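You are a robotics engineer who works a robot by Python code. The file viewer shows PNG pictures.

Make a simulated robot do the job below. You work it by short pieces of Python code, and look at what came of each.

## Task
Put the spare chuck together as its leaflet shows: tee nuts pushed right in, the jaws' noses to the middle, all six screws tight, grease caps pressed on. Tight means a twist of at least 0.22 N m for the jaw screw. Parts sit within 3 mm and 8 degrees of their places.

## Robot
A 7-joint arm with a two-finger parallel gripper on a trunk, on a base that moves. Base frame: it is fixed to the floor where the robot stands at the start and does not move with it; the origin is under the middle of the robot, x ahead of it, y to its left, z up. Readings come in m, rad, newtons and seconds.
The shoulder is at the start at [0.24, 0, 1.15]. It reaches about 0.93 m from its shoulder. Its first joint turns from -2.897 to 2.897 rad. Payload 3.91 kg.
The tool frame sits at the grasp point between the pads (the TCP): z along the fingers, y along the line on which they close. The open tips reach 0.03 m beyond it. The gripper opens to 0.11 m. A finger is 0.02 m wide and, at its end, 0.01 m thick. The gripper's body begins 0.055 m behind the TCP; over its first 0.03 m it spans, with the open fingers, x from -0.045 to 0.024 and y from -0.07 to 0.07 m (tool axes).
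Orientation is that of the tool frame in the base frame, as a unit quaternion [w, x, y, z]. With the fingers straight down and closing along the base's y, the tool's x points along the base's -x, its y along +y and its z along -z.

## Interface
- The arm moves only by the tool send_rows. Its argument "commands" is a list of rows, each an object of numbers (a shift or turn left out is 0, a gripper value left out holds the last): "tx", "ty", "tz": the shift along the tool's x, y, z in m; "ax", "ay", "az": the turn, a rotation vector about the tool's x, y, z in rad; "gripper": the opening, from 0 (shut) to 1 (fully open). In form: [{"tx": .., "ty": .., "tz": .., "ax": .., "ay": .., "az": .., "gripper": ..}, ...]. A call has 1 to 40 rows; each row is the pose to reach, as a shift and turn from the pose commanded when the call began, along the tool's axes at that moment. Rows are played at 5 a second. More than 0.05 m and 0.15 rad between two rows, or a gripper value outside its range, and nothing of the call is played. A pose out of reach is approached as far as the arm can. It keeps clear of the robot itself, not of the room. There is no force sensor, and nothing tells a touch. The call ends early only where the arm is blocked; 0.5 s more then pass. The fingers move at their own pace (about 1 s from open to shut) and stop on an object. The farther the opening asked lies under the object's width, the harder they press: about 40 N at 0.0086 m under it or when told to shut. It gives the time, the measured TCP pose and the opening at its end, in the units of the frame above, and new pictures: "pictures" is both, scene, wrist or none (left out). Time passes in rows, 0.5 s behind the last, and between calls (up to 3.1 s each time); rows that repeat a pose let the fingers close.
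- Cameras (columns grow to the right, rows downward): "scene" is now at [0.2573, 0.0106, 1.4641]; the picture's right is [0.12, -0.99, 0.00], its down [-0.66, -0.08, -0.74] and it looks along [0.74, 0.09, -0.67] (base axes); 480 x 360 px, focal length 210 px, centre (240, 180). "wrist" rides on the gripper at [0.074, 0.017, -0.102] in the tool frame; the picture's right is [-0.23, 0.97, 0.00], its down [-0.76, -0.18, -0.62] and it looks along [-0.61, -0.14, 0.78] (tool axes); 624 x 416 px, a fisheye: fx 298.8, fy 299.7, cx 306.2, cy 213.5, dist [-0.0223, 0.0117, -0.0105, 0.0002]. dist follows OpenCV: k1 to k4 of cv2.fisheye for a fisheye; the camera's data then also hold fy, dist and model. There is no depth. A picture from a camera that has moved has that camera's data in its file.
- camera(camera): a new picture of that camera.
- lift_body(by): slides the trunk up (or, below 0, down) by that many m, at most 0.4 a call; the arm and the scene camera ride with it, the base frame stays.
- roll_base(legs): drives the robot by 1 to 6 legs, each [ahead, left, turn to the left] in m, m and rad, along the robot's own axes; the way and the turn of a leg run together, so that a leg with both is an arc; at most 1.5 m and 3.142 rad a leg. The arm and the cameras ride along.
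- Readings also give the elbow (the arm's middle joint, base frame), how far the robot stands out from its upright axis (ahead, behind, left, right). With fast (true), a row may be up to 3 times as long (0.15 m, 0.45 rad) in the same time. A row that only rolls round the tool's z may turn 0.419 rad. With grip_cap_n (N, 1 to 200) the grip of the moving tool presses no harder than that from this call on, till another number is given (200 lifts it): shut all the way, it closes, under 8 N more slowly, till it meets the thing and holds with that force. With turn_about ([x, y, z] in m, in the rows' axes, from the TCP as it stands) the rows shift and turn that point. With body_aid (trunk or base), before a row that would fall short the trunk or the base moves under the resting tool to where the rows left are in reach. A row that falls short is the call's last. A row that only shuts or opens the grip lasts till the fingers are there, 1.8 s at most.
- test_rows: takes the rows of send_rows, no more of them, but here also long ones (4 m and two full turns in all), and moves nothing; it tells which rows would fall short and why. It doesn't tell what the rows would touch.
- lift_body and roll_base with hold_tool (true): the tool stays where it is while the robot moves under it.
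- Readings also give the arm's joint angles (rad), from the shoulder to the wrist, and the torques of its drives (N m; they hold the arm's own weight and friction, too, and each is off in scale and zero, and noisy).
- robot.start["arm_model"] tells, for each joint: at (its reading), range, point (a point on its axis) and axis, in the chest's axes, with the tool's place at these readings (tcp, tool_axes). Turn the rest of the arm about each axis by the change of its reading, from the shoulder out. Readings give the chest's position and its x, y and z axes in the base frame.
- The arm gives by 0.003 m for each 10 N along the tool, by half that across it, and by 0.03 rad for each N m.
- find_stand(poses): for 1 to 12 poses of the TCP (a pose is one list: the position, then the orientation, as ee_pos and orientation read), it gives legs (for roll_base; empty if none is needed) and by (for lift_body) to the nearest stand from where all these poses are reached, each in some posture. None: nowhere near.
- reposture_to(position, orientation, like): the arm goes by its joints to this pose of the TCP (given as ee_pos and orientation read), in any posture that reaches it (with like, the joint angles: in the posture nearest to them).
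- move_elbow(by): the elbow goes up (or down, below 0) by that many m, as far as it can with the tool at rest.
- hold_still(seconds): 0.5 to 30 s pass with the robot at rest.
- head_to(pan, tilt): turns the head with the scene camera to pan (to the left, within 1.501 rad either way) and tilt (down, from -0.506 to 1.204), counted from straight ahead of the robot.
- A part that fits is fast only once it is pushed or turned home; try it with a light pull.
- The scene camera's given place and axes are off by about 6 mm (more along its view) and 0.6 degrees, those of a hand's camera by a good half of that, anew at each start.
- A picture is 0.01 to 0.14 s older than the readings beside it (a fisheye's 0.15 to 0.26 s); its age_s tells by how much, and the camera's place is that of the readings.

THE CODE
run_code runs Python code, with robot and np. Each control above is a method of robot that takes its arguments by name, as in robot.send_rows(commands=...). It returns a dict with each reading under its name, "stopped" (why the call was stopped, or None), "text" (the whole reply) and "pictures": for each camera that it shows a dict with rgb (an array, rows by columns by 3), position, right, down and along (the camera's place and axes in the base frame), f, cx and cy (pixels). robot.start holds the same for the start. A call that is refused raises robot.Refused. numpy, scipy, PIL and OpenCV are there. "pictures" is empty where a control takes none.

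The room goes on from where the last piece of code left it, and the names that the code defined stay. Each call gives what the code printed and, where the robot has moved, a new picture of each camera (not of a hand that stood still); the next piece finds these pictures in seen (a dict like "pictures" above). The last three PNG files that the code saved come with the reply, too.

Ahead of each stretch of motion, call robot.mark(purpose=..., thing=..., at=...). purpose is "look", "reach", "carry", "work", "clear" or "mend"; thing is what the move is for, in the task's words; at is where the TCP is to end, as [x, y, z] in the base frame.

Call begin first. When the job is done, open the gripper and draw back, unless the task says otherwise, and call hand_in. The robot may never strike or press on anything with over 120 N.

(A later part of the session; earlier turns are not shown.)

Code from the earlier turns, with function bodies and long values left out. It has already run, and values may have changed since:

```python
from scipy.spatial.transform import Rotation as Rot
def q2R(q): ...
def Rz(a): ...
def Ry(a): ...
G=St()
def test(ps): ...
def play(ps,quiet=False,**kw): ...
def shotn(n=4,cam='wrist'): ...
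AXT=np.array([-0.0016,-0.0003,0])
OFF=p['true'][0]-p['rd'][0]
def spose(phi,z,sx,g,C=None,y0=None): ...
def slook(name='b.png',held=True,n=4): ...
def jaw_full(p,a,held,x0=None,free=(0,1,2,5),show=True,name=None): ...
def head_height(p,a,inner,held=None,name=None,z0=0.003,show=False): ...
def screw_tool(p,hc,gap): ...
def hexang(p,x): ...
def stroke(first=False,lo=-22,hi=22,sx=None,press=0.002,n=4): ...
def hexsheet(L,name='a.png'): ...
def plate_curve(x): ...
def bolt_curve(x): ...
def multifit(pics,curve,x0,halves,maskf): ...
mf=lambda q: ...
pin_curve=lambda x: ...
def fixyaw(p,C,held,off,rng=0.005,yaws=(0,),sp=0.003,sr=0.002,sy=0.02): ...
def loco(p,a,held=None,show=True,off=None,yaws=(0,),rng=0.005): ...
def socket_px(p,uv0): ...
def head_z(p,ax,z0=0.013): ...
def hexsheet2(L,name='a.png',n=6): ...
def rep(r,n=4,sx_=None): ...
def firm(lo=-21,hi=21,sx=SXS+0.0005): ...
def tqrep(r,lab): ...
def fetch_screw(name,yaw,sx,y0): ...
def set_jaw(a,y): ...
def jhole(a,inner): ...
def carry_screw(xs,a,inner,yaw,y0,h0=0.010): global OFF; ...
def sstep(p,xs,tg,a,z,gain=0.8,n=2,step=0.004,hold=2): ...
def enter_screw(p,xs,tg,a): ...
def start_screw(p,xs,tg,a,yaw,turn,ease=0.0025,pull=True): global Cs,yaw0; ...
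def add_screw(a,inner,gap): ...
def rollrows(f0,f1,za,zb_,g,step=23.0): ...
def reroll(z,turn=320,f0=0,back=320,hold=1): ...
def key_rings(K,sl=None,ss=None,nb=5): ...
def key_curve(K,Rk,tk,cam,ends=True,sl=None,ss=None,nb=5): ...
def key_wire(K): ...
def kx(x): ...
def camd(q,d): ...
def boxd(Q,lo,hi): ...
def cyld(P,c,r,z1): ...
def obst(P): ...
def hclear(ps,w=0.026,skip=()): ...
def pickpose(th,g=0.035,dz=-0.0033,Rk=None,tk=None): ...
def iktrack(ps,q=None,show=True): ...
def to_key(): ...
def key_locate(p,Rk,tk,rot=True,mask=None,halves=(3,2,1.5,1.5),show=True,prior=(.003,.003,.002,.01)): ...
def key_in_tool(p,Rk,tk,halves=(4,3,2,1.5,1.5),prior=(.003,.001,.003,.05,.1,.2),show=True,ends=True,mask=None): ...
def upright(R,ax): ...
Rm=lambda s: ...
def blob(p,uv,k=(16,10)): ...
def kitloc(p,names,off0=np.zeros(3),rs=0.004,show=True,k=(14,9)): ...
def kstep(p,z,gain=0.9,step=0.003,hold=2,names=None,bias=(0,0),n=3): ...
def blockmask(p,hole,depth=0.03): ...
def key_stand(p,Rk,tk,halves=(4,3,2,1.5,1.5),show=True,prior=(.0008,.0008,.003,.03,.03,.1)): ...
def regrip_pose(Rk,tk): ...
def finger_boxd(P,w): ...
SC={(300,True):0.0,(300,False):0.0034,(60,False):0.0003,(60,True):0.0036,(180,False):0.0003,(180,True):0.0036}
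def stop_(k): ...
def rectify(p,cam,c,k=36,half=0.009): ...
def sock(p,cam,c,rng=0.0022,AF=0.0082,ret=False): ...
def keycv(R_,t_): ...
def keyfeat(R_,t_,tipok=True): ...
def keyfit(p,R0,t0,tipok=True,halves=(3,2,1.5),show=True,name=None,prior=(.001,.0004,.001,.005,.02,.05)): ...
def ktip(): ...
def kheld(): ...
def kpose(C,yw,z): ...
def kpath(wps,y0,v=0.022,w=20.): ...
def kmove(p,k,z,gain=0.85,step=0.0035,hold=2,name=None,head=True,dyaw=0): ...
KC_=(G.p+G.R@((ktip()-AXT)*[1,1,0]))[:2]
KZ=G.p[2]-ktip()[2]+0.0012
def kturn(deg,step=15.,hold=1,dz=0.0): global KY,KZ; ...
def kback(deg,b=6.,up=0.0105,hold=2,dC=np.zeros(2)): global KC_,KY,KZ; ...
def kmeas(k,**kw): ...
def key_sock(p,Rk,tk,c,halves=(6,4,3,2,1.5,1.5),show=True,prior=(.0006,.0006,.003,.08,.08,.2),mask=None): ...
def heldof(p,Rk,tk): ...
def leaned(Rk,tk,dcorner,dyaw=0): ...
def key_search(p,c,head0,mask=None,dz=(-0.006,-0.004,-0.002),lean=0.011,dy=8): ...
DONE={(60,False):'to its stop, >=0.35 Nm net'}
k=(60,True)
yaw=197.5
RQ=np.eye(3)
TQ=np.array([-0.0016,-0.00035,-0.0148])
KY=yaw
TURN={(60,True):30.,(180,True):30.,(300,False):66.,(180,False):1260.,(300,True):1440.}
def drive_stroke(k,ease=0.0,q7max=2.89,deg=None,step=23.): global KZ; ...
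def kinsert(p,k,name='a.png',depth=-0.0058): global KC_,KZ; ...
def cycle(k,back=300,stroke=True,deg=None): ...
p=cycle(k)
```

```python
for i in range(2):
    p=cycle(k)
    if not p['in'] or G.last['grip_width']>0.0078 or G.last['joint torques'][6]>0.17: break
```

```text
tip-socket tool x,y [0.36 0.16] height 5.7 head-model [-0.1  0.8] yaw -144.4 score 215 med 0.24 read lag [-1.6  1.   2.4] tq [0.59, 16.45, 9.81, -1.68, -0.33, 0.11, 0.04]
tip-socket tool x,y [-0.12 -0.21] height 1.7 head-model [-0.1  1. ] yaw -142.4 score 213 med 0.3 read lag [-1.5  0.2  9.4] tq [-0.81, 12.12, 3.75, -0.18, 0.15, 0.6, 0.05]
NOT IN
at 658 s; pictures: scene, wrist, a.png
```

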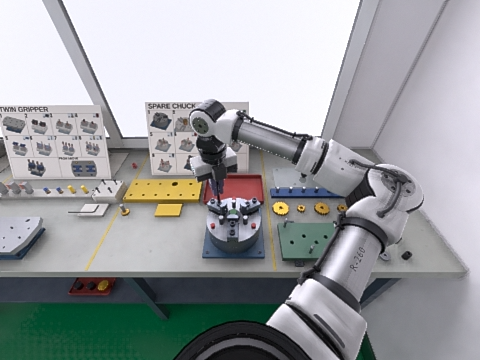

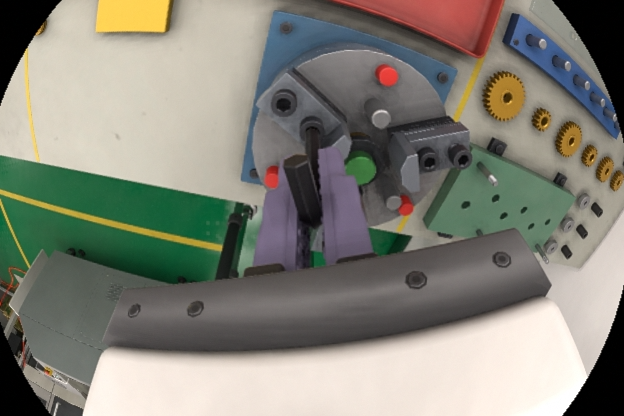

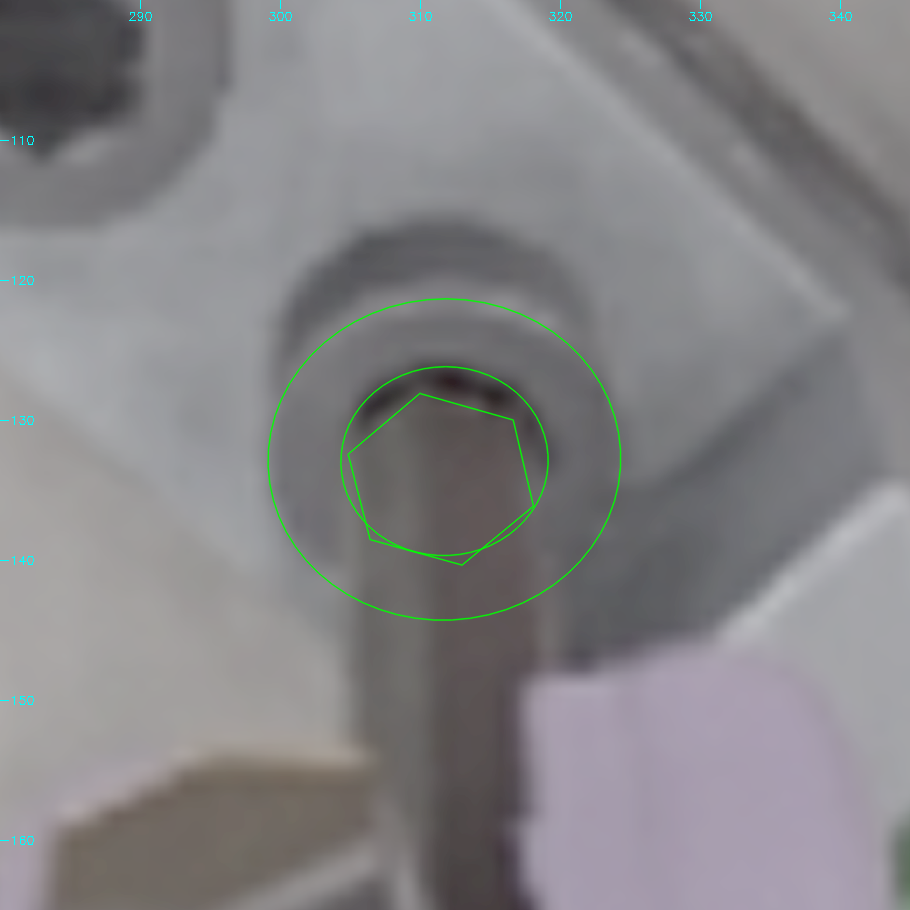

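```python
robot.mark(purpose='mend',thing='hex key',at=G.p.tolist())
def kretry(p,k,name='a.png'):
    lag=G.last['ee_pos'][2]-G.p[2];q=G.p+[0,0,lag-0.001];d=np.r_[-p['e'][:2]*1.2,0]
    play([(q,G.R,0.0),(q+d,G.R,0.0),(q+d-[0,0,0.001],G.R,0.0),(q+d-[0,0,0.002],G.R,0.0),(q+d-[0,0,0.002],G.R,0.0)],quiet=True)
    return kmeas(k,off=OFF,name=name,rng=0.003)
p=kretry(p,k)
```

```text
tip-socket tool x,y [ 2.16 -0.77] height 1.9 head-model [-0.1  0.9] yaw -142.3 score 202 med 0.3 read lag [-2.  -0.3  2.3] tq [0.95, 16.13, 9.49, -1.02, -0.25, 0.14, 0.08]
at 659 s; pictures: scene, wrist, a.png
```

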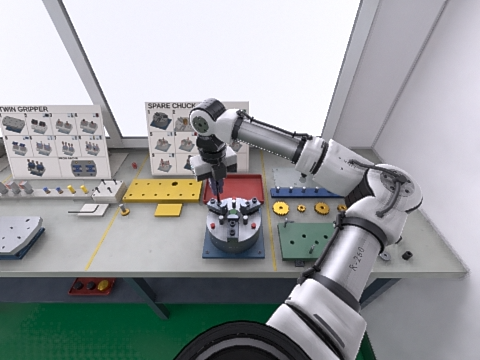

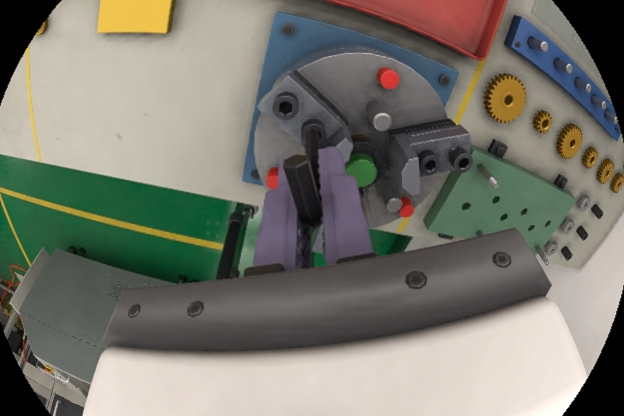

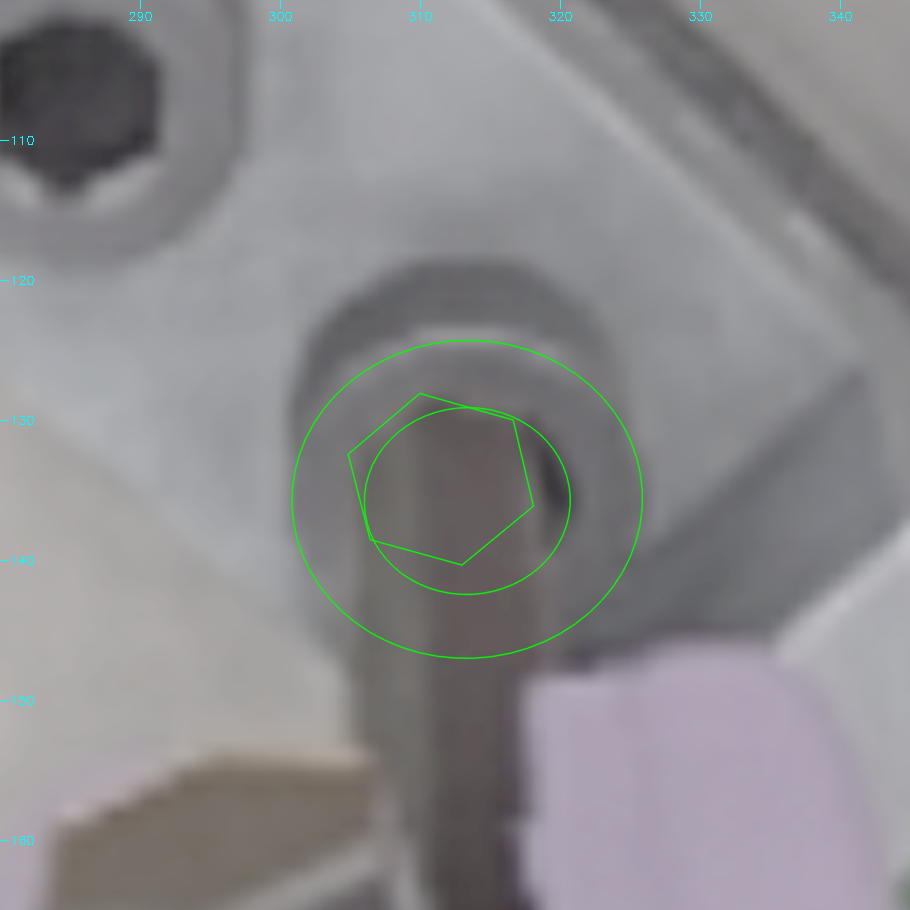

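```python
def kslide(p,k,name='a.png',gain=1.0,dz=0.001):
    q=G.p.copy();R_=G.R.copy();d=np.r_[-p['e'][:2]*gain,-dz]
    play([(q+d*0.5,Rz(3)@R_,0.0),(q+d,Rz(-3)@R_,0.0),(q+d,R_,0.0),(q+d,R_,0.0)],quiet=True)
    return kmeas(k,off=OFF,name=name,rng=0.003)
p=kslide(p,k)
```

```text
tip-socket tool x,y [ 0.58 -0.22] height -1.6 head-model [0.  0.8] yaw -144.2 score 208 med 0.29 read lag [-0.8 -0.5 -0.5] tq [1.1, 16.28, 10.04, -0.61, 0.19, -0.29, 0.03]
at 660 s; pictures: scene, wrist, a.png
```

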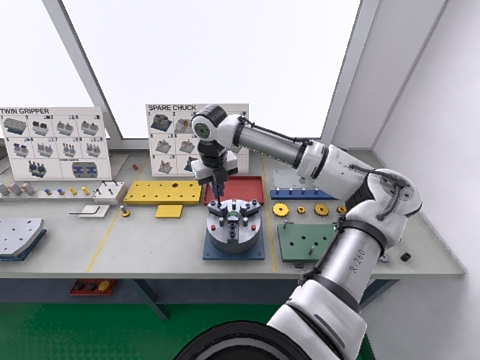

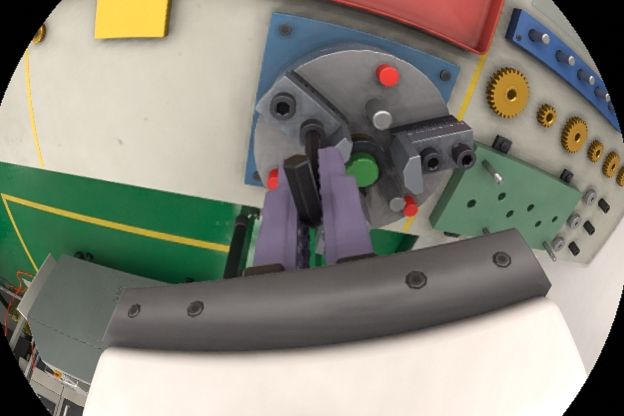

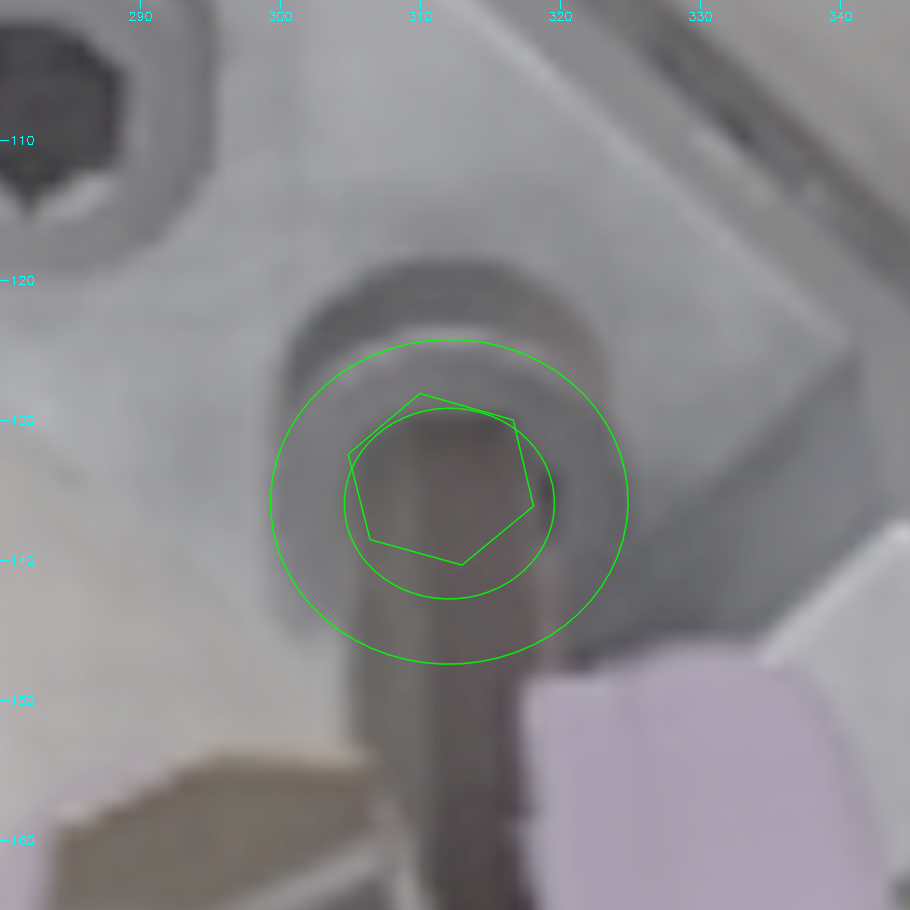

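```python
def kinsert(p,k,name='a.png'):
    if np.hypot(*p['e'][:2])>0.0016 or p['e'][2]>0.0085: p=kmove(p,k,0.004)
    p=kmove(p,k,-0.001,gain=0.9,step=0.003,name=name)
    for i in range(4):
        if p['e'][2]<0.0004: break
        p=kslide(p,k,name=name,dz=0.0005 if i<2 else 0.0)
    p['in']=p['e'][2]<0.0004;print('IN' if p['in'] else 'NOT IN');return p
def kseat(p):
    global KC_,KZ
    KC_=(G.p+G.R@((ktip()-AXT)*[1,1,0]))[:2];z0=G.p[2]-ktip()[2];lag=max(0,G.last['ee_pos'][2]-G.p[2]-0.001);KZ=z0-(p['e'][2]+0.0056)+lag*0.5
    return [kpose(KC_,KY,(z0+KZ)/2),kpose(KC_,KY-2,KZ)]
def kturn(deg,step=15.,hold=1,dz=0.0,pre=()):
    global KY,KZ
    n=int(np.ceil(abs(deg)/step));ps=list(pre)+[kpose(KC_,KY-deg*(i+1)/n,KZ+dz*(i+1)/n) for i in range(n)];KY-=deg;KZ+=dz
    r=play(ps+[ps[-1]]*hold,fast=True,quiet=True);rot=np.degrees(Rot.from_matrix(G.R.T@q2R(r['orientation'])).as_rotvec())
    print('yaw',round(KY,1),'q7',r['joint angles'][6],'tq',r['joint torques'],'rot lag',rot.round(1),'lag',np.round((r['ee_pos']-G.p)*1e3,1),'w',r['grip_width'],r['stopped']);return r
def drive_stroke(k,p,q7max=2.89,deg=None,step=22.):
    d=np.degrees(q7max-G.last['joint angles'][6]);d=d if deg is None else min(d,deg);pre=kseat(p)
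    robot.mark(purpose='work',thing='jaw screw',at=G.p.tolist())
    dz=min(SC[k],0.0015*d/360);r=kturn(d,step=step,hold=1,dz=-dz,pre=pre);TURN[k]+=d-6;SC[k]-=dz;print('turned so far',round(TURN[k]));return r
def cycle(k,back=300,stroke=True,deg=None):
    r=kback(back,up=0.0092);assert not r['stopped'] and 0.007<r['grip_width']<0.0078
    p=kmeas(k,yaws=(0,-2));p=kinsert(p,k)
    if p['in'] and stroke: r=drive_stroke(k,p,deg=deg)
    return p
r=drive_stroke(k,p)
if r['grip_width']<0.0078 and r['joint torques'][6]<0.17: p=cycle(k)
```

```text
yaw -88.0 q7 2.834 tq [0.77, 15.56, 8.86, -1.86, -0.05, -0.04, 0.07] rot lag [-0.4 -0.1  0.6] lag [-2.2  0.9  0.8] w 0.0075 None
turned so far 909
tip-socket tool x,y [0.62 0.02] height 4.5 head-model [-0.1  0.9] yaw -144.1 score 221 med 0.27 read lag [-0.9 -0.8  0.9] tq [0.8, 17.17, 10.71, -1.02, -0.19, -0.03, 0.08]
tip-socket tool x,y [ 0.71 -0.09] height 0.0 head-model [0.1 1. ] yaw -142.3 score 206 med 0.3 read lag [-1.5  0.6  0.4] tq [0.32, 16.02, 9.82, -0.52, 0.39, -0.15, 0.06]
IN
yaw -87.7 q7 2.833 tq [-0.12, 13.85, 7.52, -1.81, 0.33, -0.38, 0.1] rot lag [-0.6  0.1  0.2] lag [-1.5  0.6  3.2] w 0.0075 None
turned so far 1209
at 672 s; pictures: scene, wrist, a.png
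```

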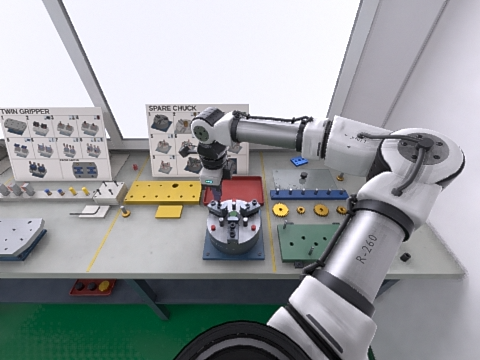

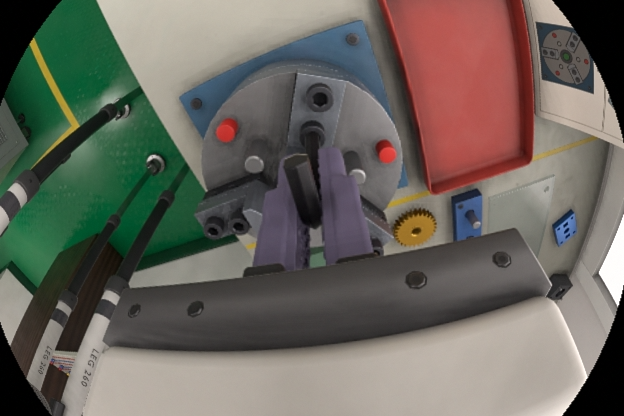

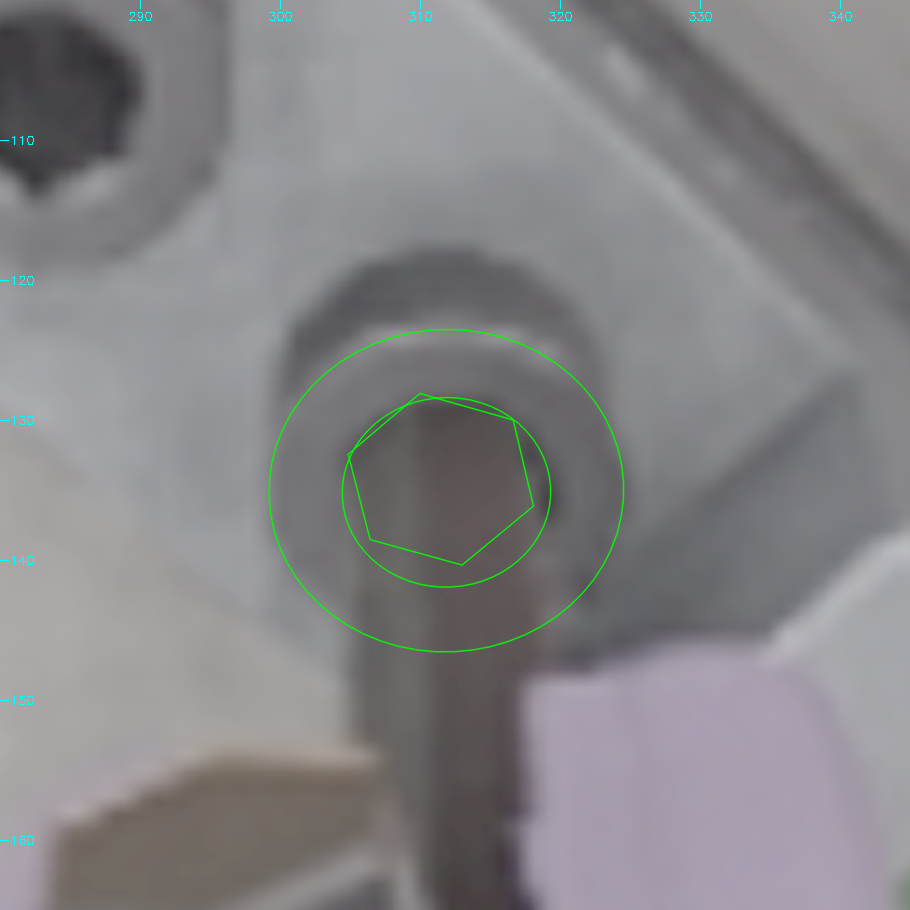

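```python
LOG={}
def tighten(k,goal=0.36,q7max=2.92):
    L=LOG.setdefault(k,[]);r=G.last;L.append((round(TURN[k]),r['joint torques'][6],r['grip_width']))
    while True:
        tq=r['joint torques'][6];m=np.mean([l[1] for l in L[-2:]])
        if r['stopped'] or r['grip_width']>0.0078 or r['grip_width']<0.007: print('GRIP GIVES' if not r['stopped'] else 'STOPPED');return 'gives'
        if tq>=goal+0.04 or (m>=goal-0.01 and tq>=goal-0.02): print('TIGHT');return 'tight'
        room=np.degrees(q7max-r['joint angles'][6])-1.5;d=min(25 if max(m,tq)<0.2 else 14 if max(m,tq)<0.27 else 9,room)
        if d<4: print('END OF RANGE');return 'range'
        r=kturn(d,dz=0);TURN[k]+=d;L.append((round(TURN[k]),r['joint torques'][6],r['grip_width']))
p=cycle(k,deg=206)
if p['in']: print(tighten(k),LOG[k])
```

```text
tip-socket tool x,y [0.03 0.48] height 7.2 head-model [-0.  1.] yaw -142.0 score 217 med 0.3 read lag [-1.6  0.   1. ] tq [0.35, 17.61, 10.22, -1.58, -0.26, -0.08, 0.07]
tip-socket tool x,y [ 0.91 -0.23] height -3.2 head-model [0.  1.1] yaw -142.1 score 192 med 0.3 read lag [-0.6 -1.2 -1.3] tq [0.88, 16.7, 10.78, -1.27, -0.14, 0.04, 0.07]
IN
yaw 12.3 q7 1.082 tq [0.79, 15.76, 9.36, -2.84, -0.59, 0.67, 0.07] rot lag [0.3 0.  0.2] lag [-2.1 -0.8  0.5] w 0.0075 None
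turned so far 1409
yaw -12.7 q7 1.52 tq [0.7, 15.64, 9.26, -2.81, -0.62, 0.47, 0.1] rot lag [ 0.1 -0.   0.2] lag [-2.  -0.7  0.5] w 0.0075 None
yaw -37.7 q7 1.953 tq [-0.83, 15.51, 9.78, -3.0, -0.17, 0.99, 0.17] rot lag [ 0.3 -0.1 -0.1] lag [-1.   0.1  0.4] w 0.0075 None
yaw -62.7 q7 2.384 tq [0.94, 15.28, 9.72, -3.09, -0.41, 0.61, 0.2] rot lag [ 0.1 -0.1 -0.2] lag [-0.7  0.1  0.4] w 0.0075 None
yaw -76.7 q7 2.627 tq [0.72, 15.5, 9.33, -2.43, -0.14, 0.38, 0.24] rot lag [-0.1 -0.1 -0.2] lag [-0.6  0.4  0.4] w 0.0076 None
yaw -90.7 q7 2.861 tq [-0.4, 15.95, 10.09, -2.48, 0.07, 0.73, 0.31] rot lag [-0.2 -0.1 -0.1] lag [-0.7  0.3  0.4] w 0.0076 None
END OF RANGE
range [(1409, 0.07, 0.0075), (1434, 0.1, 0.0075), (1459, 0.17, 0.0075), (1484, 0.2, 0.0075), (1498, 0.24, 0.0076), (1512, 0.31, 0.0076)]
at 684 s; pictures: scene, wrist, a.png
```

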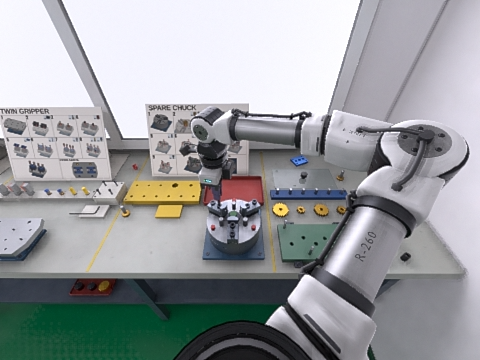

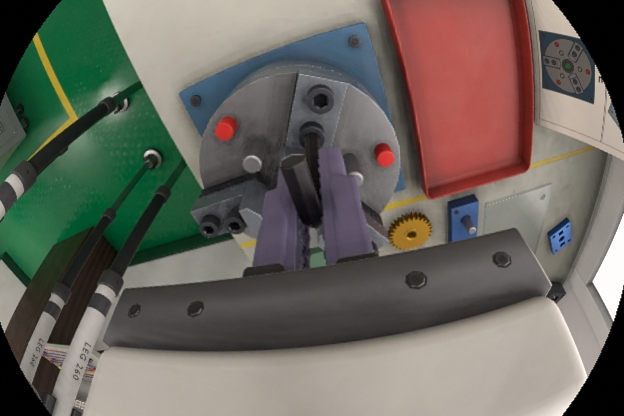

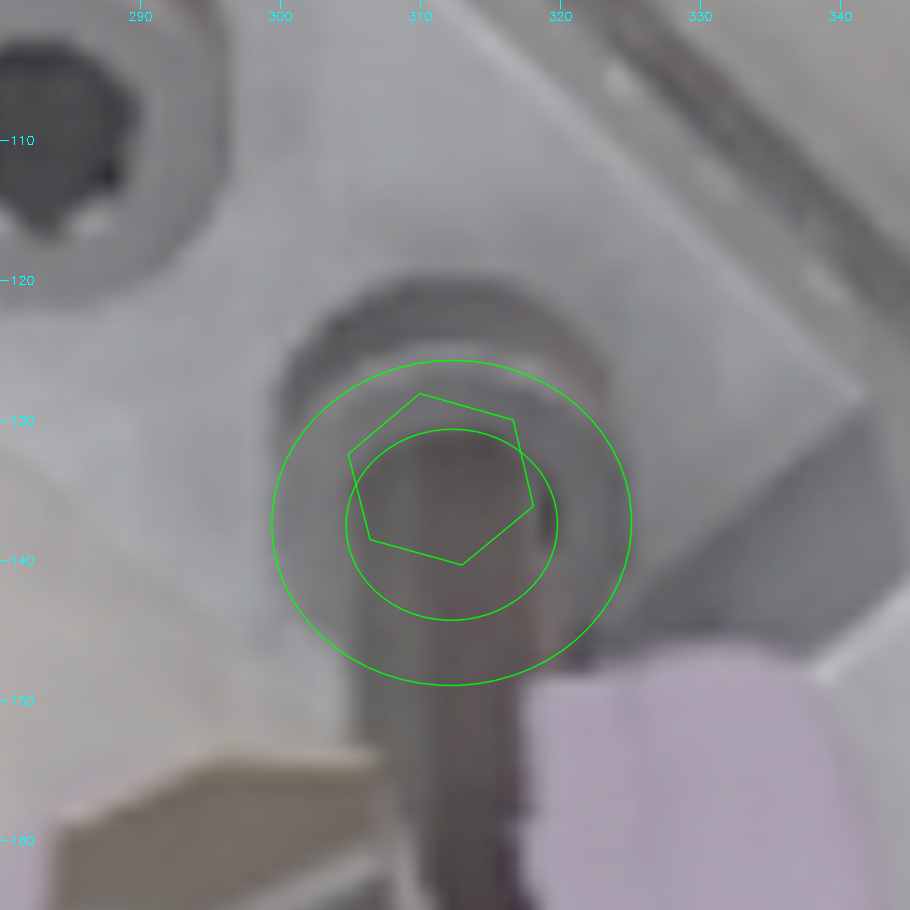

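```python
p=shotn(3);keyfit(p,RQ,TQ,tipok=False,halves=(5,3,2,1.5),prior=(.001,.0004,.001,.005,.004,.1))
def kback(deg,b=6.,up=0.0105,hold=2):
    global KY,KZ,KC_
    zb_=G.last['ee_pos'][2]-ktip()[2];ps=[kpose(KC_,KY+b,KZ+0.001),kpose(KC_,KY+b,zb_+0.005),kpose(KC_,KY+b,zb_+up),kpose(KC_,KY+b+4,zb_+up+0.002)]
    n=int(np.ceil((deg-4)/23));ps+=[kpose(KC_,KY+b+4+(deg-4)*(i+1)/n,zb_+up+0.002*(1-(i+1)/n)) for i in range(n)];KY+=b+deg;KZ=zb_+up
    return play(ps+[ps[-1]]*hold,fast=True,quiet=True)
SC[k]=0.0
r=kback(60,b=8,up=0.0092);print(r['grip_width'])
p=kmeas(k,yaws=(0,-2));keyfit(p,RQ,TQ,name='b.png');p=kinsert(p,k)
if p['in']:
    r=drive_stroke(k,p,deg=14,step=8);print(tighten(k),LOG[k])
p=shotn(3);keyfit(p,RQ,TQ,tipok=False,halves=(5,3,2,1.5),prior=(.001,.0004,.001,.005,.004,.1),name='b.png')
```

```text
key n 28 / 28 med 0.18 corner [ -1.9  -0.1 -14.8] rot [ 0.9 -0.  -2.4] tip [-1.92 -1.46 75.01]
0.0075
tip-socket tool x,y [-0.24  1.13] height 5.8 head-model [0.1 1.3] yaw -23.0 score 213 med 0.31 read lag [-0.7  0.  -1.1] tq [0.89, 16.23, 10.24, -2.43, -0.24, -0.03, 0.03]
key n 38 / 38 med 0.16 corner [ -1.1   0.2 -15.7] rot [ 0.4  0.1 -1.5] tip [-0.98 -0.42 74.06]
fix: good 205 med 0.36 true-cmd [ 0.1  1.2 -1.4] true-read [ 1.2  0.7 -0.5] rot [-0.16  0.06  0.09] z 1.0415
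tip-socket tool x,y [1.18 0.03] height 3.6 head-model [0.2 1.2] yaw -22.8 score 205 med 0.36 read lag [-2.1  0.3 -1.2] tq [0.51, 16.46, 10.3, -2.44, -0.14, -0.04, 0.07]
tip-socket tool x,y [ 0.71 -0.92] height 2.6 head-model [0.2 1.3] yaw -22.8 score 197 med 0.31 read lag [-0.8 -1.7  3.5] tq [0.63, 14.79, 8.95, -1.91, -0.15, 0.15, 0.05]
fix: good 194 med 0.38 true-cmd [0.2 0.4 2.5] true-read [ 0.6  0.3 -0.5] rot [-0.34  0.05 -1.44] z 1.0403
tip-socket tool x,y [0.55 0.05] height 2.4 head-model [0.2 1.1] yaw -24.3 score 194 med 0.38 read lag [-0.6  0.1  4. ] tq [0.35, 13.87, 7.08, -2.26, -0.55, 0.59, 0.02]
fix: good 177 med 0.4 true-cmd [-0.4  1.  -1. ] true-read [ 1.2  1.7 -0.1] rot [-0.16  0.13 -1.52] z 1.0363
tip-socket tool x,y [1.53 0.31] height -1.6 head-model [0.2 1.2] yaw -24.4 score 177 med 0.4 read lag [-0.8 -0.  -0.1] tq [1.09, 16.42, 10.42, -2.0, -0.2, 0.02, 0.04]
IN
yaw -36.7 q7 1.937 tq [0.66, 15.19, 8.07, -1.77, -0.03, 0.12, 0.32] rot lag [-0.3 -0.  -0.8] lag [-1.4 -1.1  3.2] w 0.0075 None
turned so far 1520
yaw -45.7 q7 2.091 tq [0.14, 15.21, 7.33, -2.05, 0.02, 0.13, 0.34] rot lag [-0.3 -0.  -0.7] lag [-1.1 -1.   3.2] w 0.0075 None
yaw -54.7 q7 2.248 tq [0.34, 14.56, 7.54, -1.19, 0.53, -0.22, 0.37] rot lag [-0.7 -0.  -0.7] lag [-1.5 -1.   3.1] w 0.0076 None
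TIGHT
tight [(1409, 0.07, 0.0075), (1434, 0.1, 0.0075), (1459, 0.17, 0.0075), (1484, 0.2, 0.0075), (1498, 0.24, 0.0076), (1512, 0.31, 0.0076), (1520, 0.32, 0.0075), (1529, 0.34, 0.0075), (1538, 0.37, 0.0076)]
key n 28 / 28 med 0.15 corner [ -1.9   0.1 -14.9] rot [ 0.6 -0.8 -2.8] tip [-3.13 -0.86 74.89]
at 691 s; pictures: scene, wrist, a.png, b.png
```

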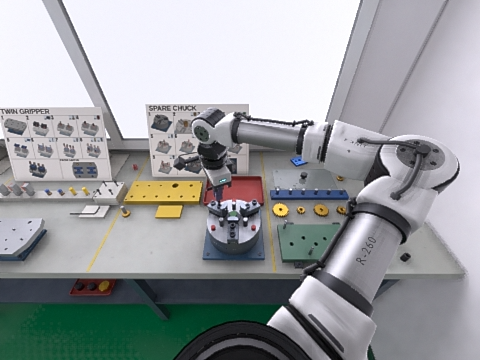

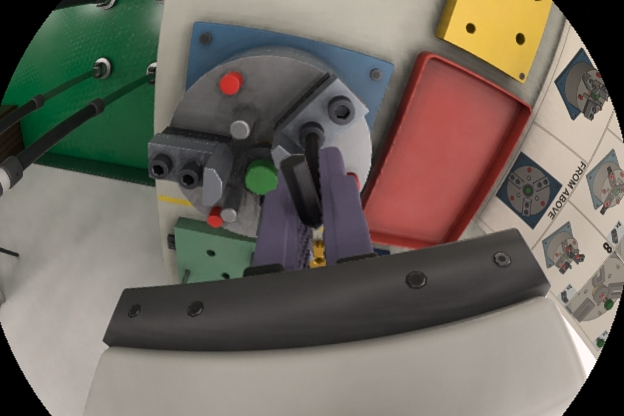

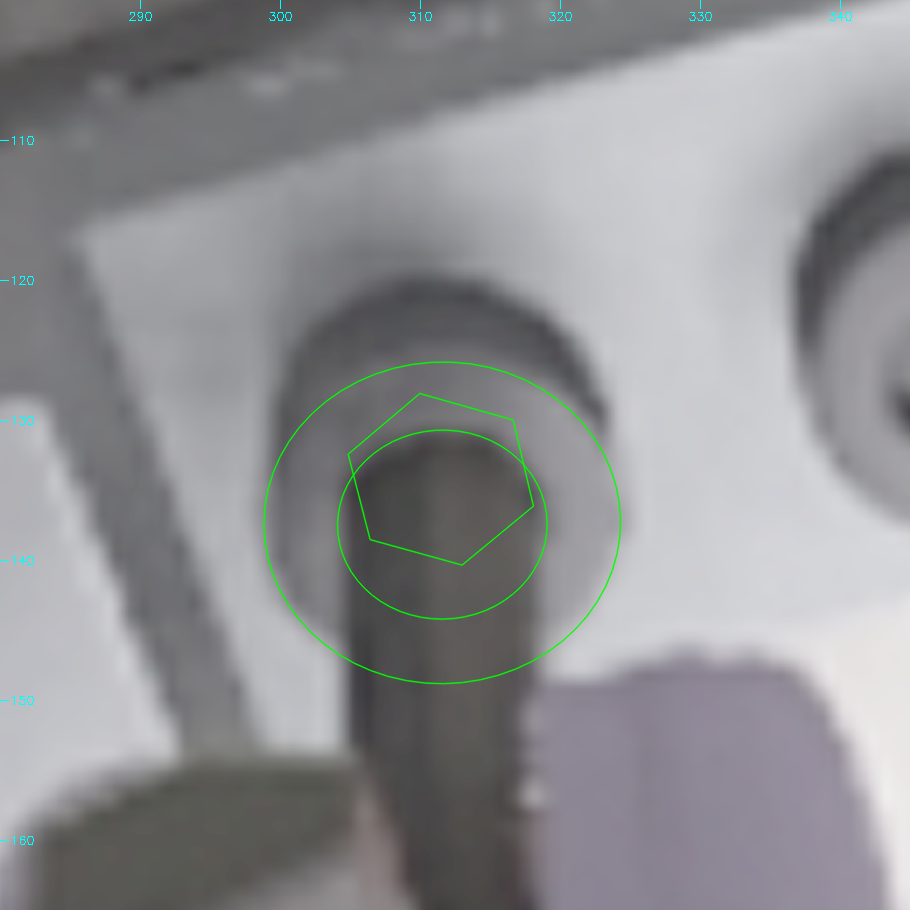

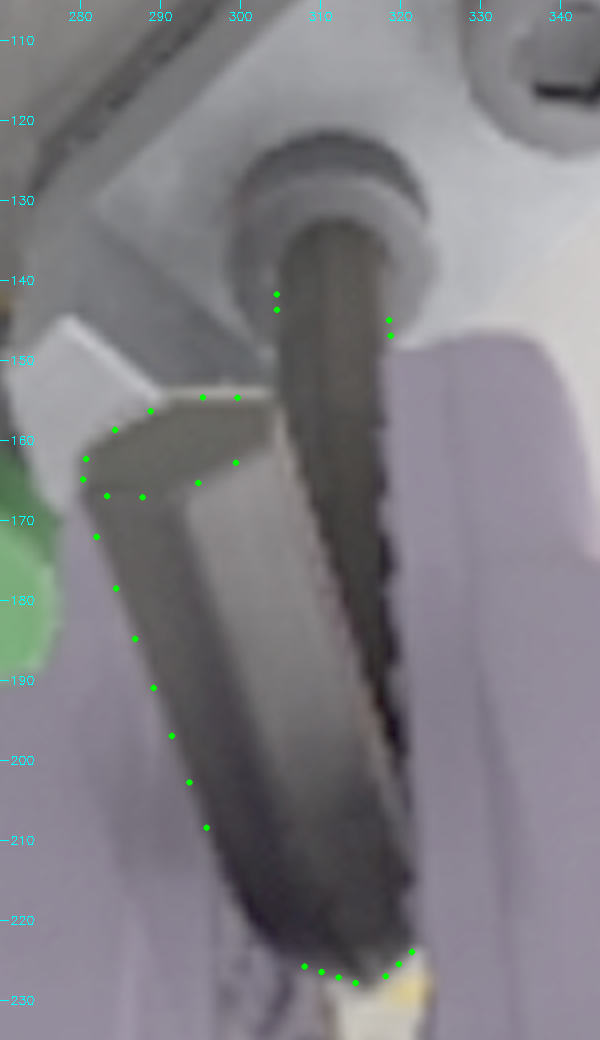

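```python
DONE[(60,True)]='0.31 net'
def khop(k2,yw,b=7.,zc=0.985,h=0.008):
    zb_=G.last['ee_pos'][2]-ktip()[2];c=stop_(k2);ps=[kpose(KC_,KY+b,KZ+0.001),kpose(KC_,KY+b,zb_+0.005),kpose(KC_,KY+b,zb_+0.012)]
    sv=G.p,G.R;G.p,G.R=ps[-1][0],ps[-1][1];d=c[:2]-KC_;y0=KY+b
    ps+=kpath([(KC_+d*0.03,zc-0.003,y0+(yw-y0)*0.1,0.012),(KC_+d*0.25,zc,y0+(yw-y0)*0.3,0.018),(KC_+d*0.9,zc,y0+(yw-y0)*0.85,0.018),(c,c[2]+h,yw,0.008)],y0,w=21);G.p,G.R=sv
    return ps
for yw in (237.5,177.5):
    ps=khop((300,False),yw);print(len(ps),[round(min(d.min() for d in obst((q_+R_@ktip())[None]).values())*1e3) for q_,R_,_ in ps]);r=test(ps);o=iktrack(ps)
```

```text
17 [-7, 0, 7, 12, 11, 11, 12, 13, 16, 15, 13, 12, 14, 18, 17, 14, 10]
every row is in reach
q end [ 1.04  1.53 -1.29  1.94  1.63 -1.85 -3.05] min [ 0.87  1.53 -1.54  1.94  1.63 -1.85 -3.05] max [ 1.04  1.86 -1.29  1.99  1.86 -1.48  2.14] elbow [ 0.415 -0.372  1.156]
14 [-7, 0, 7, 12, 10, 11, 13, 16, 13, 12, 16, 18, 15, 10]
every row is in reach
q end [ 1.05  1.56 -1.32  1.94  1.66 -1.81 -2.01] min [ 0.87  1.56 -1.54  1.94  1.66 -1.81 -2.01] max [ 1.05  1.86 -1.32  1.99  1.86 -1.48  2.14] elbow [ 0.412 -0.374  1.168]
at 691 s; pictures: scene, wrist
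```

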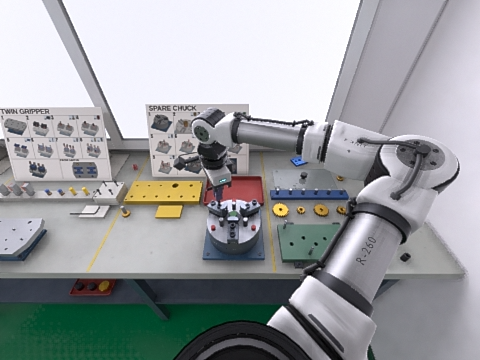

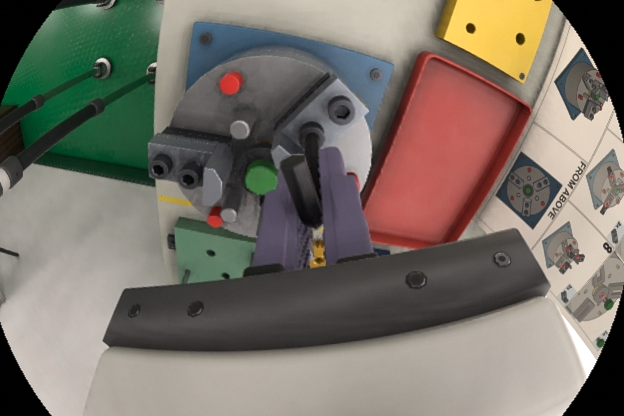

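```python
k=(300,False);yaw=177.5;ps=khop(k,yaw)
robot.mark(purpose='carry',thing='hex key',at=(stop_(k)+[0,0,0.071]).tolist())
r=play(ps+[ps[-1]]*2,fast=True,quiet=True);KY=yaw;print(r['joint angles'],r['grip_width'],r['stopped'])
p=kmeas(k,rng=0.006,yaws=(0,-2),name='c.png');keyfit(p,RQ,TQ,name='b.png')
p=kinsert(p,k)
```

```text
[1.073, 1.665, -1.388, 1.939, 1.726, -1.709, -2.019] 0.0075 None
tip-socket tool x,y [3.43 0.82] height 6.6 head-model [ 0.1 -0.5] yaw 177.2 score 199 med 0.26 read lag [0.3 0.6 0.5] tq [0.85, 16.91, 10.6, -1.76, -0.27, -0.12, 0.04]
key n 37 / 38 med 0.19 corner [ -1.8  -0.  -15. ] rot [-0.   0.3 -1.7] tip [-1.42  0.03 74.74]
tip-socket tool x,y [ 0.17 -0.21] height 4.7 head-model [ 0.1 -0.7] yaw 177.2 score 198 med 0.29 read lag [-0.7  0.9  0.1] tq [0.58, 17.03, 10.54, -1.66, -0.17, -0.01, 0.02]
tip-socket tool x,y [-0.05 -0.17] height 2.3 head-model [ 0.2 -0.6] yaw 177.2 score 184 med 0.29 read lag [-0.9 -0.1  4. ] tq [0.22, 14.7, 6.62, -1.26, -0.44, 0.16, 0.05]
tip-socket tool x,y [ 0.61 -0.12] height 2.3 head-model [ 0.1 -0.7] yaw 176.9 score 197 med 0.2 read lag [-1.4 -0.3  4.5] tq [1.28, 14.42, 6.66, -1.22, -0.92, 0.18, 0.02]
tip-socket tool x,y [ 0.69 -0.18] height 2.3 head-model [ 0.3 -0.6] yaw 175.6 score 196 med 0.29 read lag [-1.5 -0.8  4.8] tq [1.04, 14.25, 6.57, -1.64, -0.72, 0.02, -0.01]
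tip-socket tool x,y [ 0.87 -0.25] height 2.4 head-model [ 0.2 -0.7] yaw 176.7 score 197 med 0.3 read lag [-1.8 -0.5  4.8] tq [0.35, 14.79, 6.5, -1.11, -0.56, 0.51, 0.06]
tip-socket tool x,y [ 0.95 -0.31] height 2.3 head-model [ 0.2 -0.5] yaw 176.1 score 202 med 0.3 read lag [-2.1  1.2  4.9] tq [0.48, 14.22, 6.48, -0.85, -0.4, -0.15, 0.0]
NOT IN
at 700 s; pictures: scene, wrist, c.png, b.png, a.png
```

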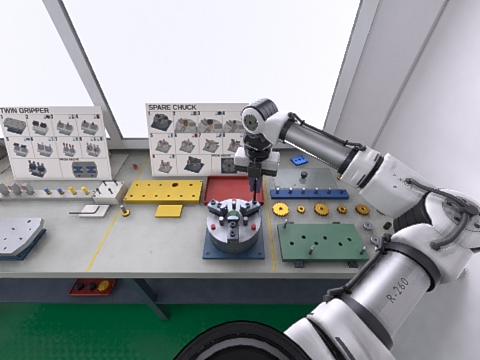

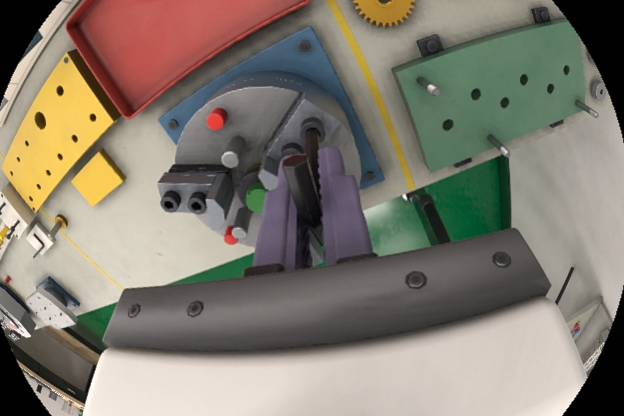

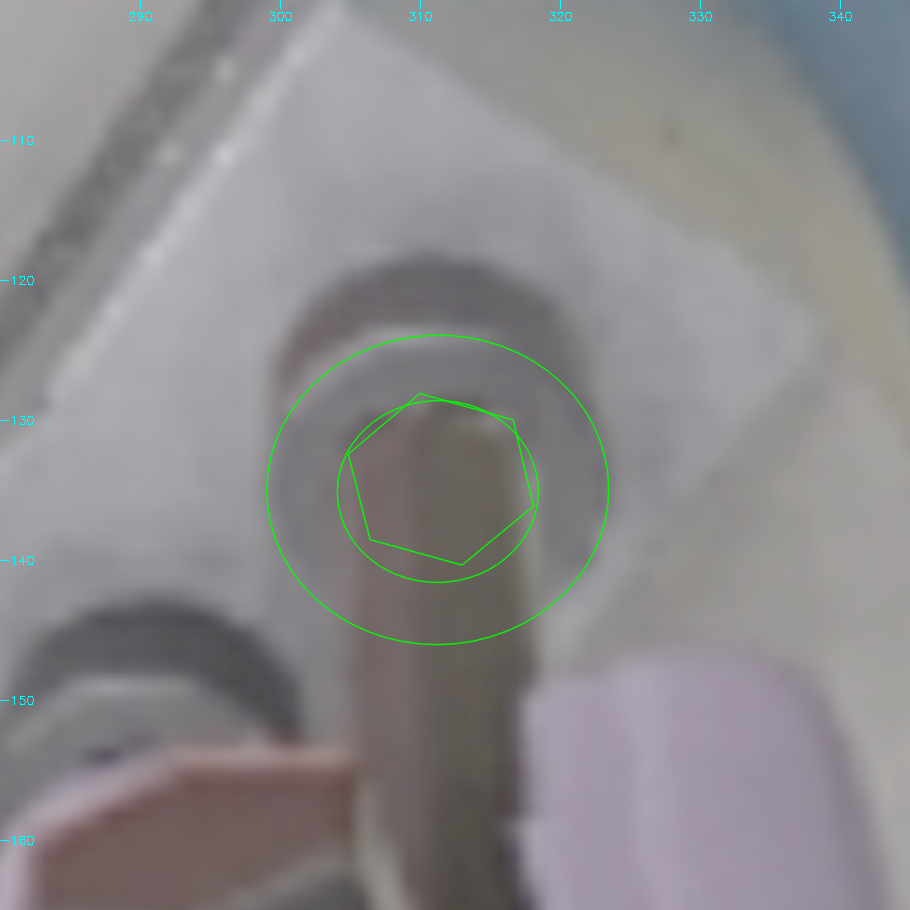

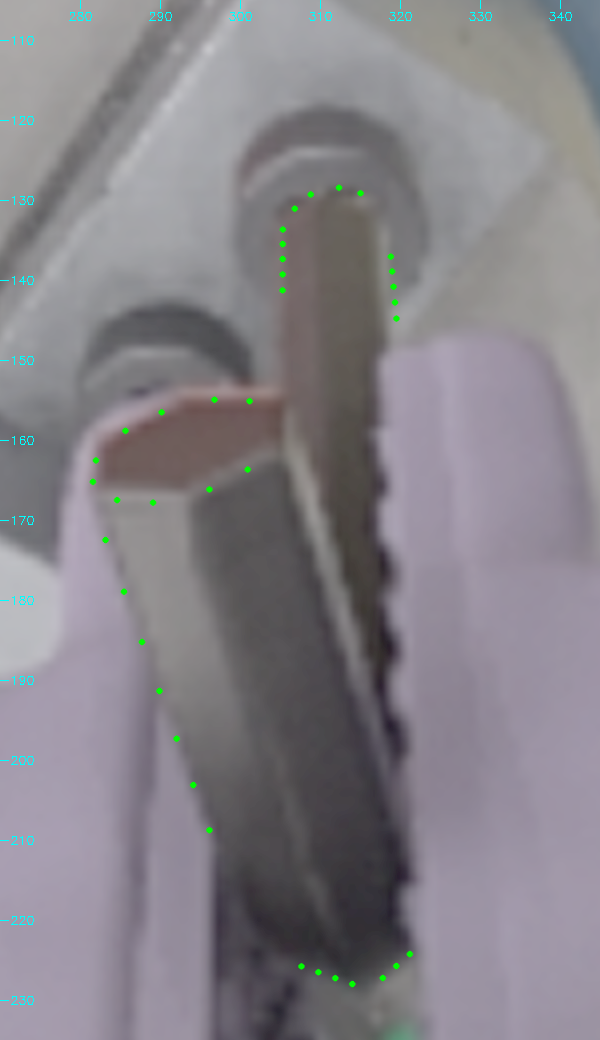

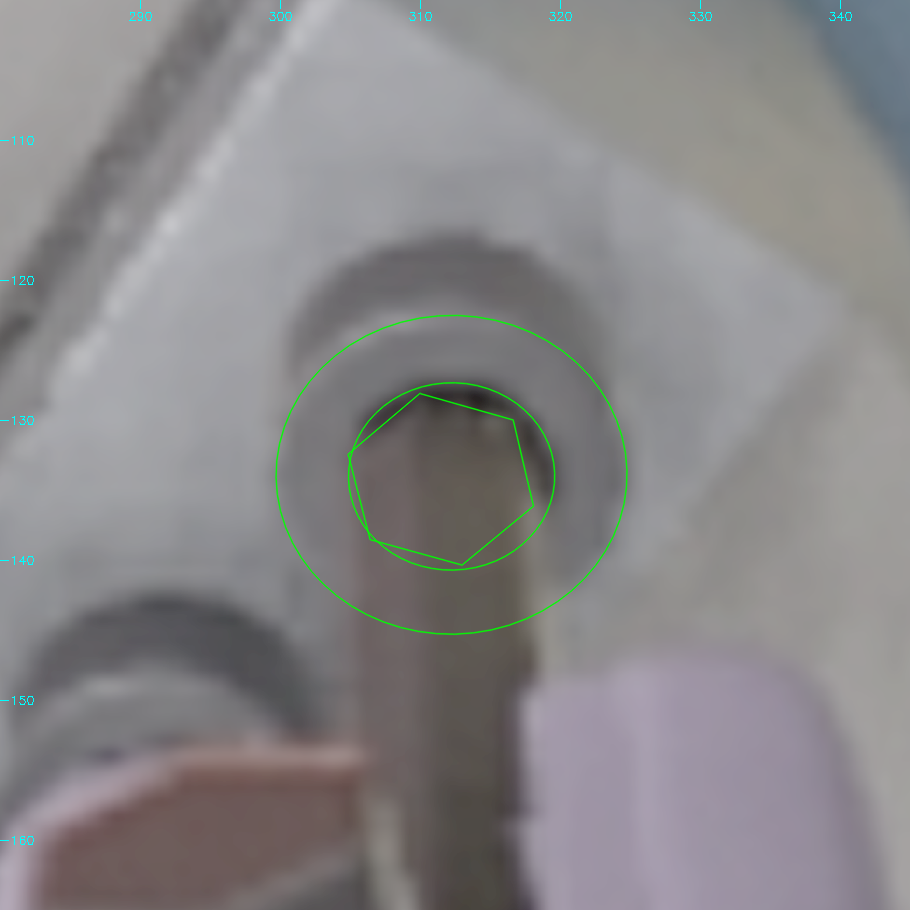

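```python
RQ=Ry(-0.45)@Rz(-1.7);print(ktip())
robot.mark(purpose='mend',thing='hex key',at=G.p.tolist())
def kslide(p,k,name='a.png',gain=1.2,dz=0.001,amp=4):
    q=G.p.copy();R_=G.R.copy();d=np.r_[-p['e'][:2]*gain,-dz]
    play([(q+d*0.5,Rz(amp)@R_,0.0),(q+d,Rz(-amp)@R_,0.0),(q+d,R_,0.0),(q+d,R_,0.0)],quiet=True)
    return kmeas(k,off=OFF,name=name,rng=0.003)
p=kmeas(k,off=OFF)
p=kslide(p,k,dz=-0.0008,gain=1.4)
```

```text
[-0.0023 -0.0003  0.075 ]
tip-socket tool x,y [ 0.3  -0.36] height 2.3 head-model [ 0.1 -0.6] yaw 176.1 score 202 med 0.29 read lag [-2.1  1.2  4.9] tq [0.48, 14.22, 6.48, -0.85, -0.4, -0.15, 0.0]
tip-socket tool x,y [ 0.5  -0.36] height 2.3 head-model [ 0.2 -0.6] yaw 175.2 score 181 med 0.29 read lag [-1.5  0.6  2.7] tq [0.08, 14.69, 7.53, -1.43, -0.47, 0.23, 0.02]
at 701 s; pictures: scene, wrist, a.png
```

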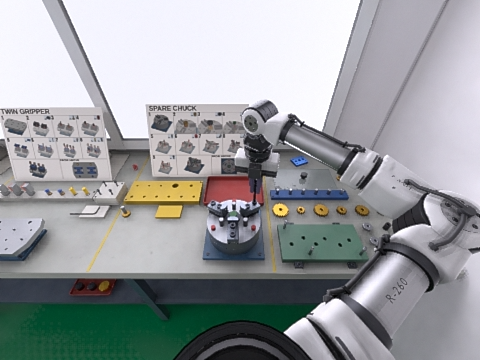

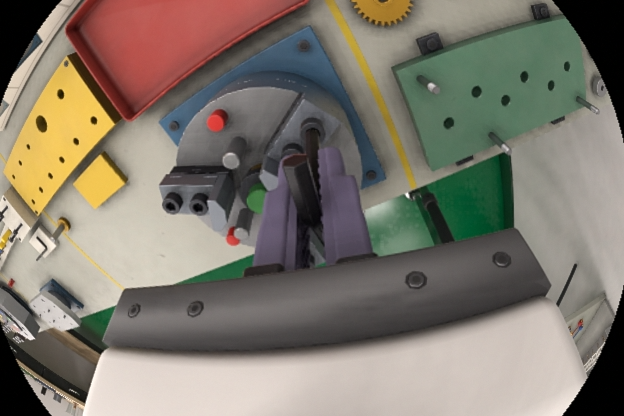

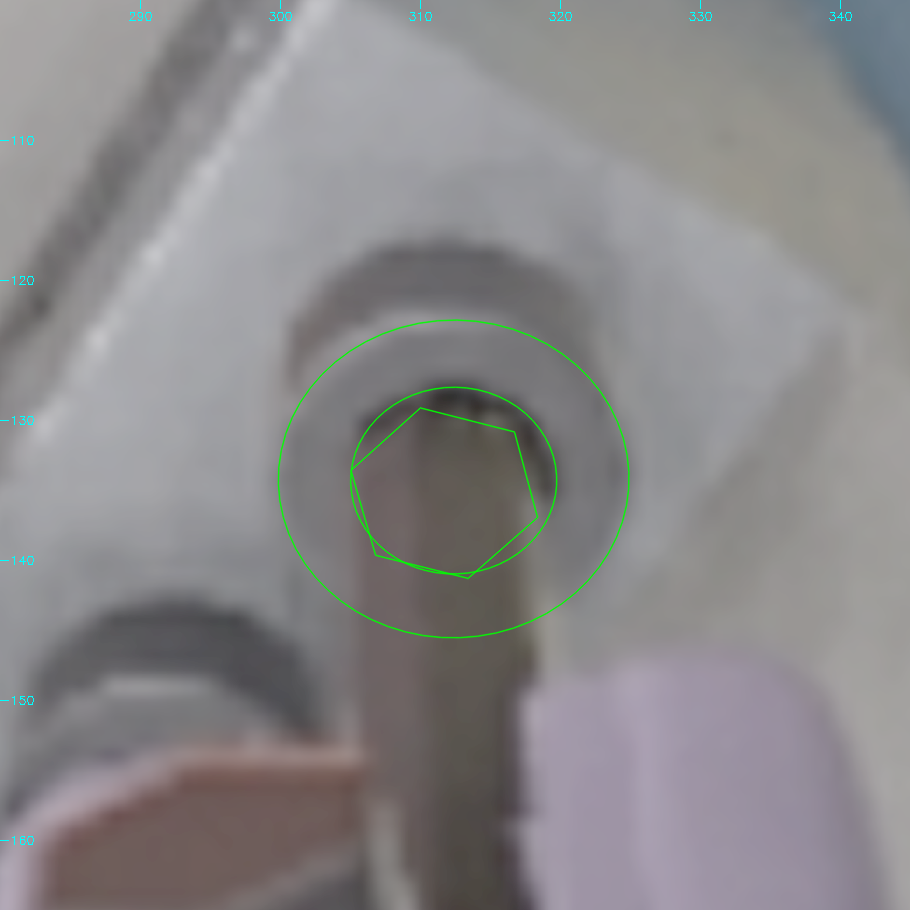

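```python
q=G.p+[0,0,0.0038];d=G.R@np.array([0.0003,0.0004,0])
play([(q,G.R,0.0),(q+d,G.R,0.0),(q+d,G.R,0.0)],quiet=True)
p=kmeas(k,off=OFF,name='a.png',n=5);keyfit(p,RQ,TQ,name='b.png')
```

```text
tip-socket tool x,y [1.26 0.31] height 1.8 head-model [ 0.2 -0.7] yaw 177.4 score 199 med 0.3 read lag [-1.   0.5  0.6] tq [1.51, 17.39, 9.62, -1.88, -0.78, -0.38, 0.08]
key n 38 / 38 med 0.23 corner [ -1.4   0.1 -15.4] rot [ 0.1 -0.6 -1.4] tip [-2.28 -0.08 74.42]
at 702 s; pictures: scene, wrist, a.png, b.png
```

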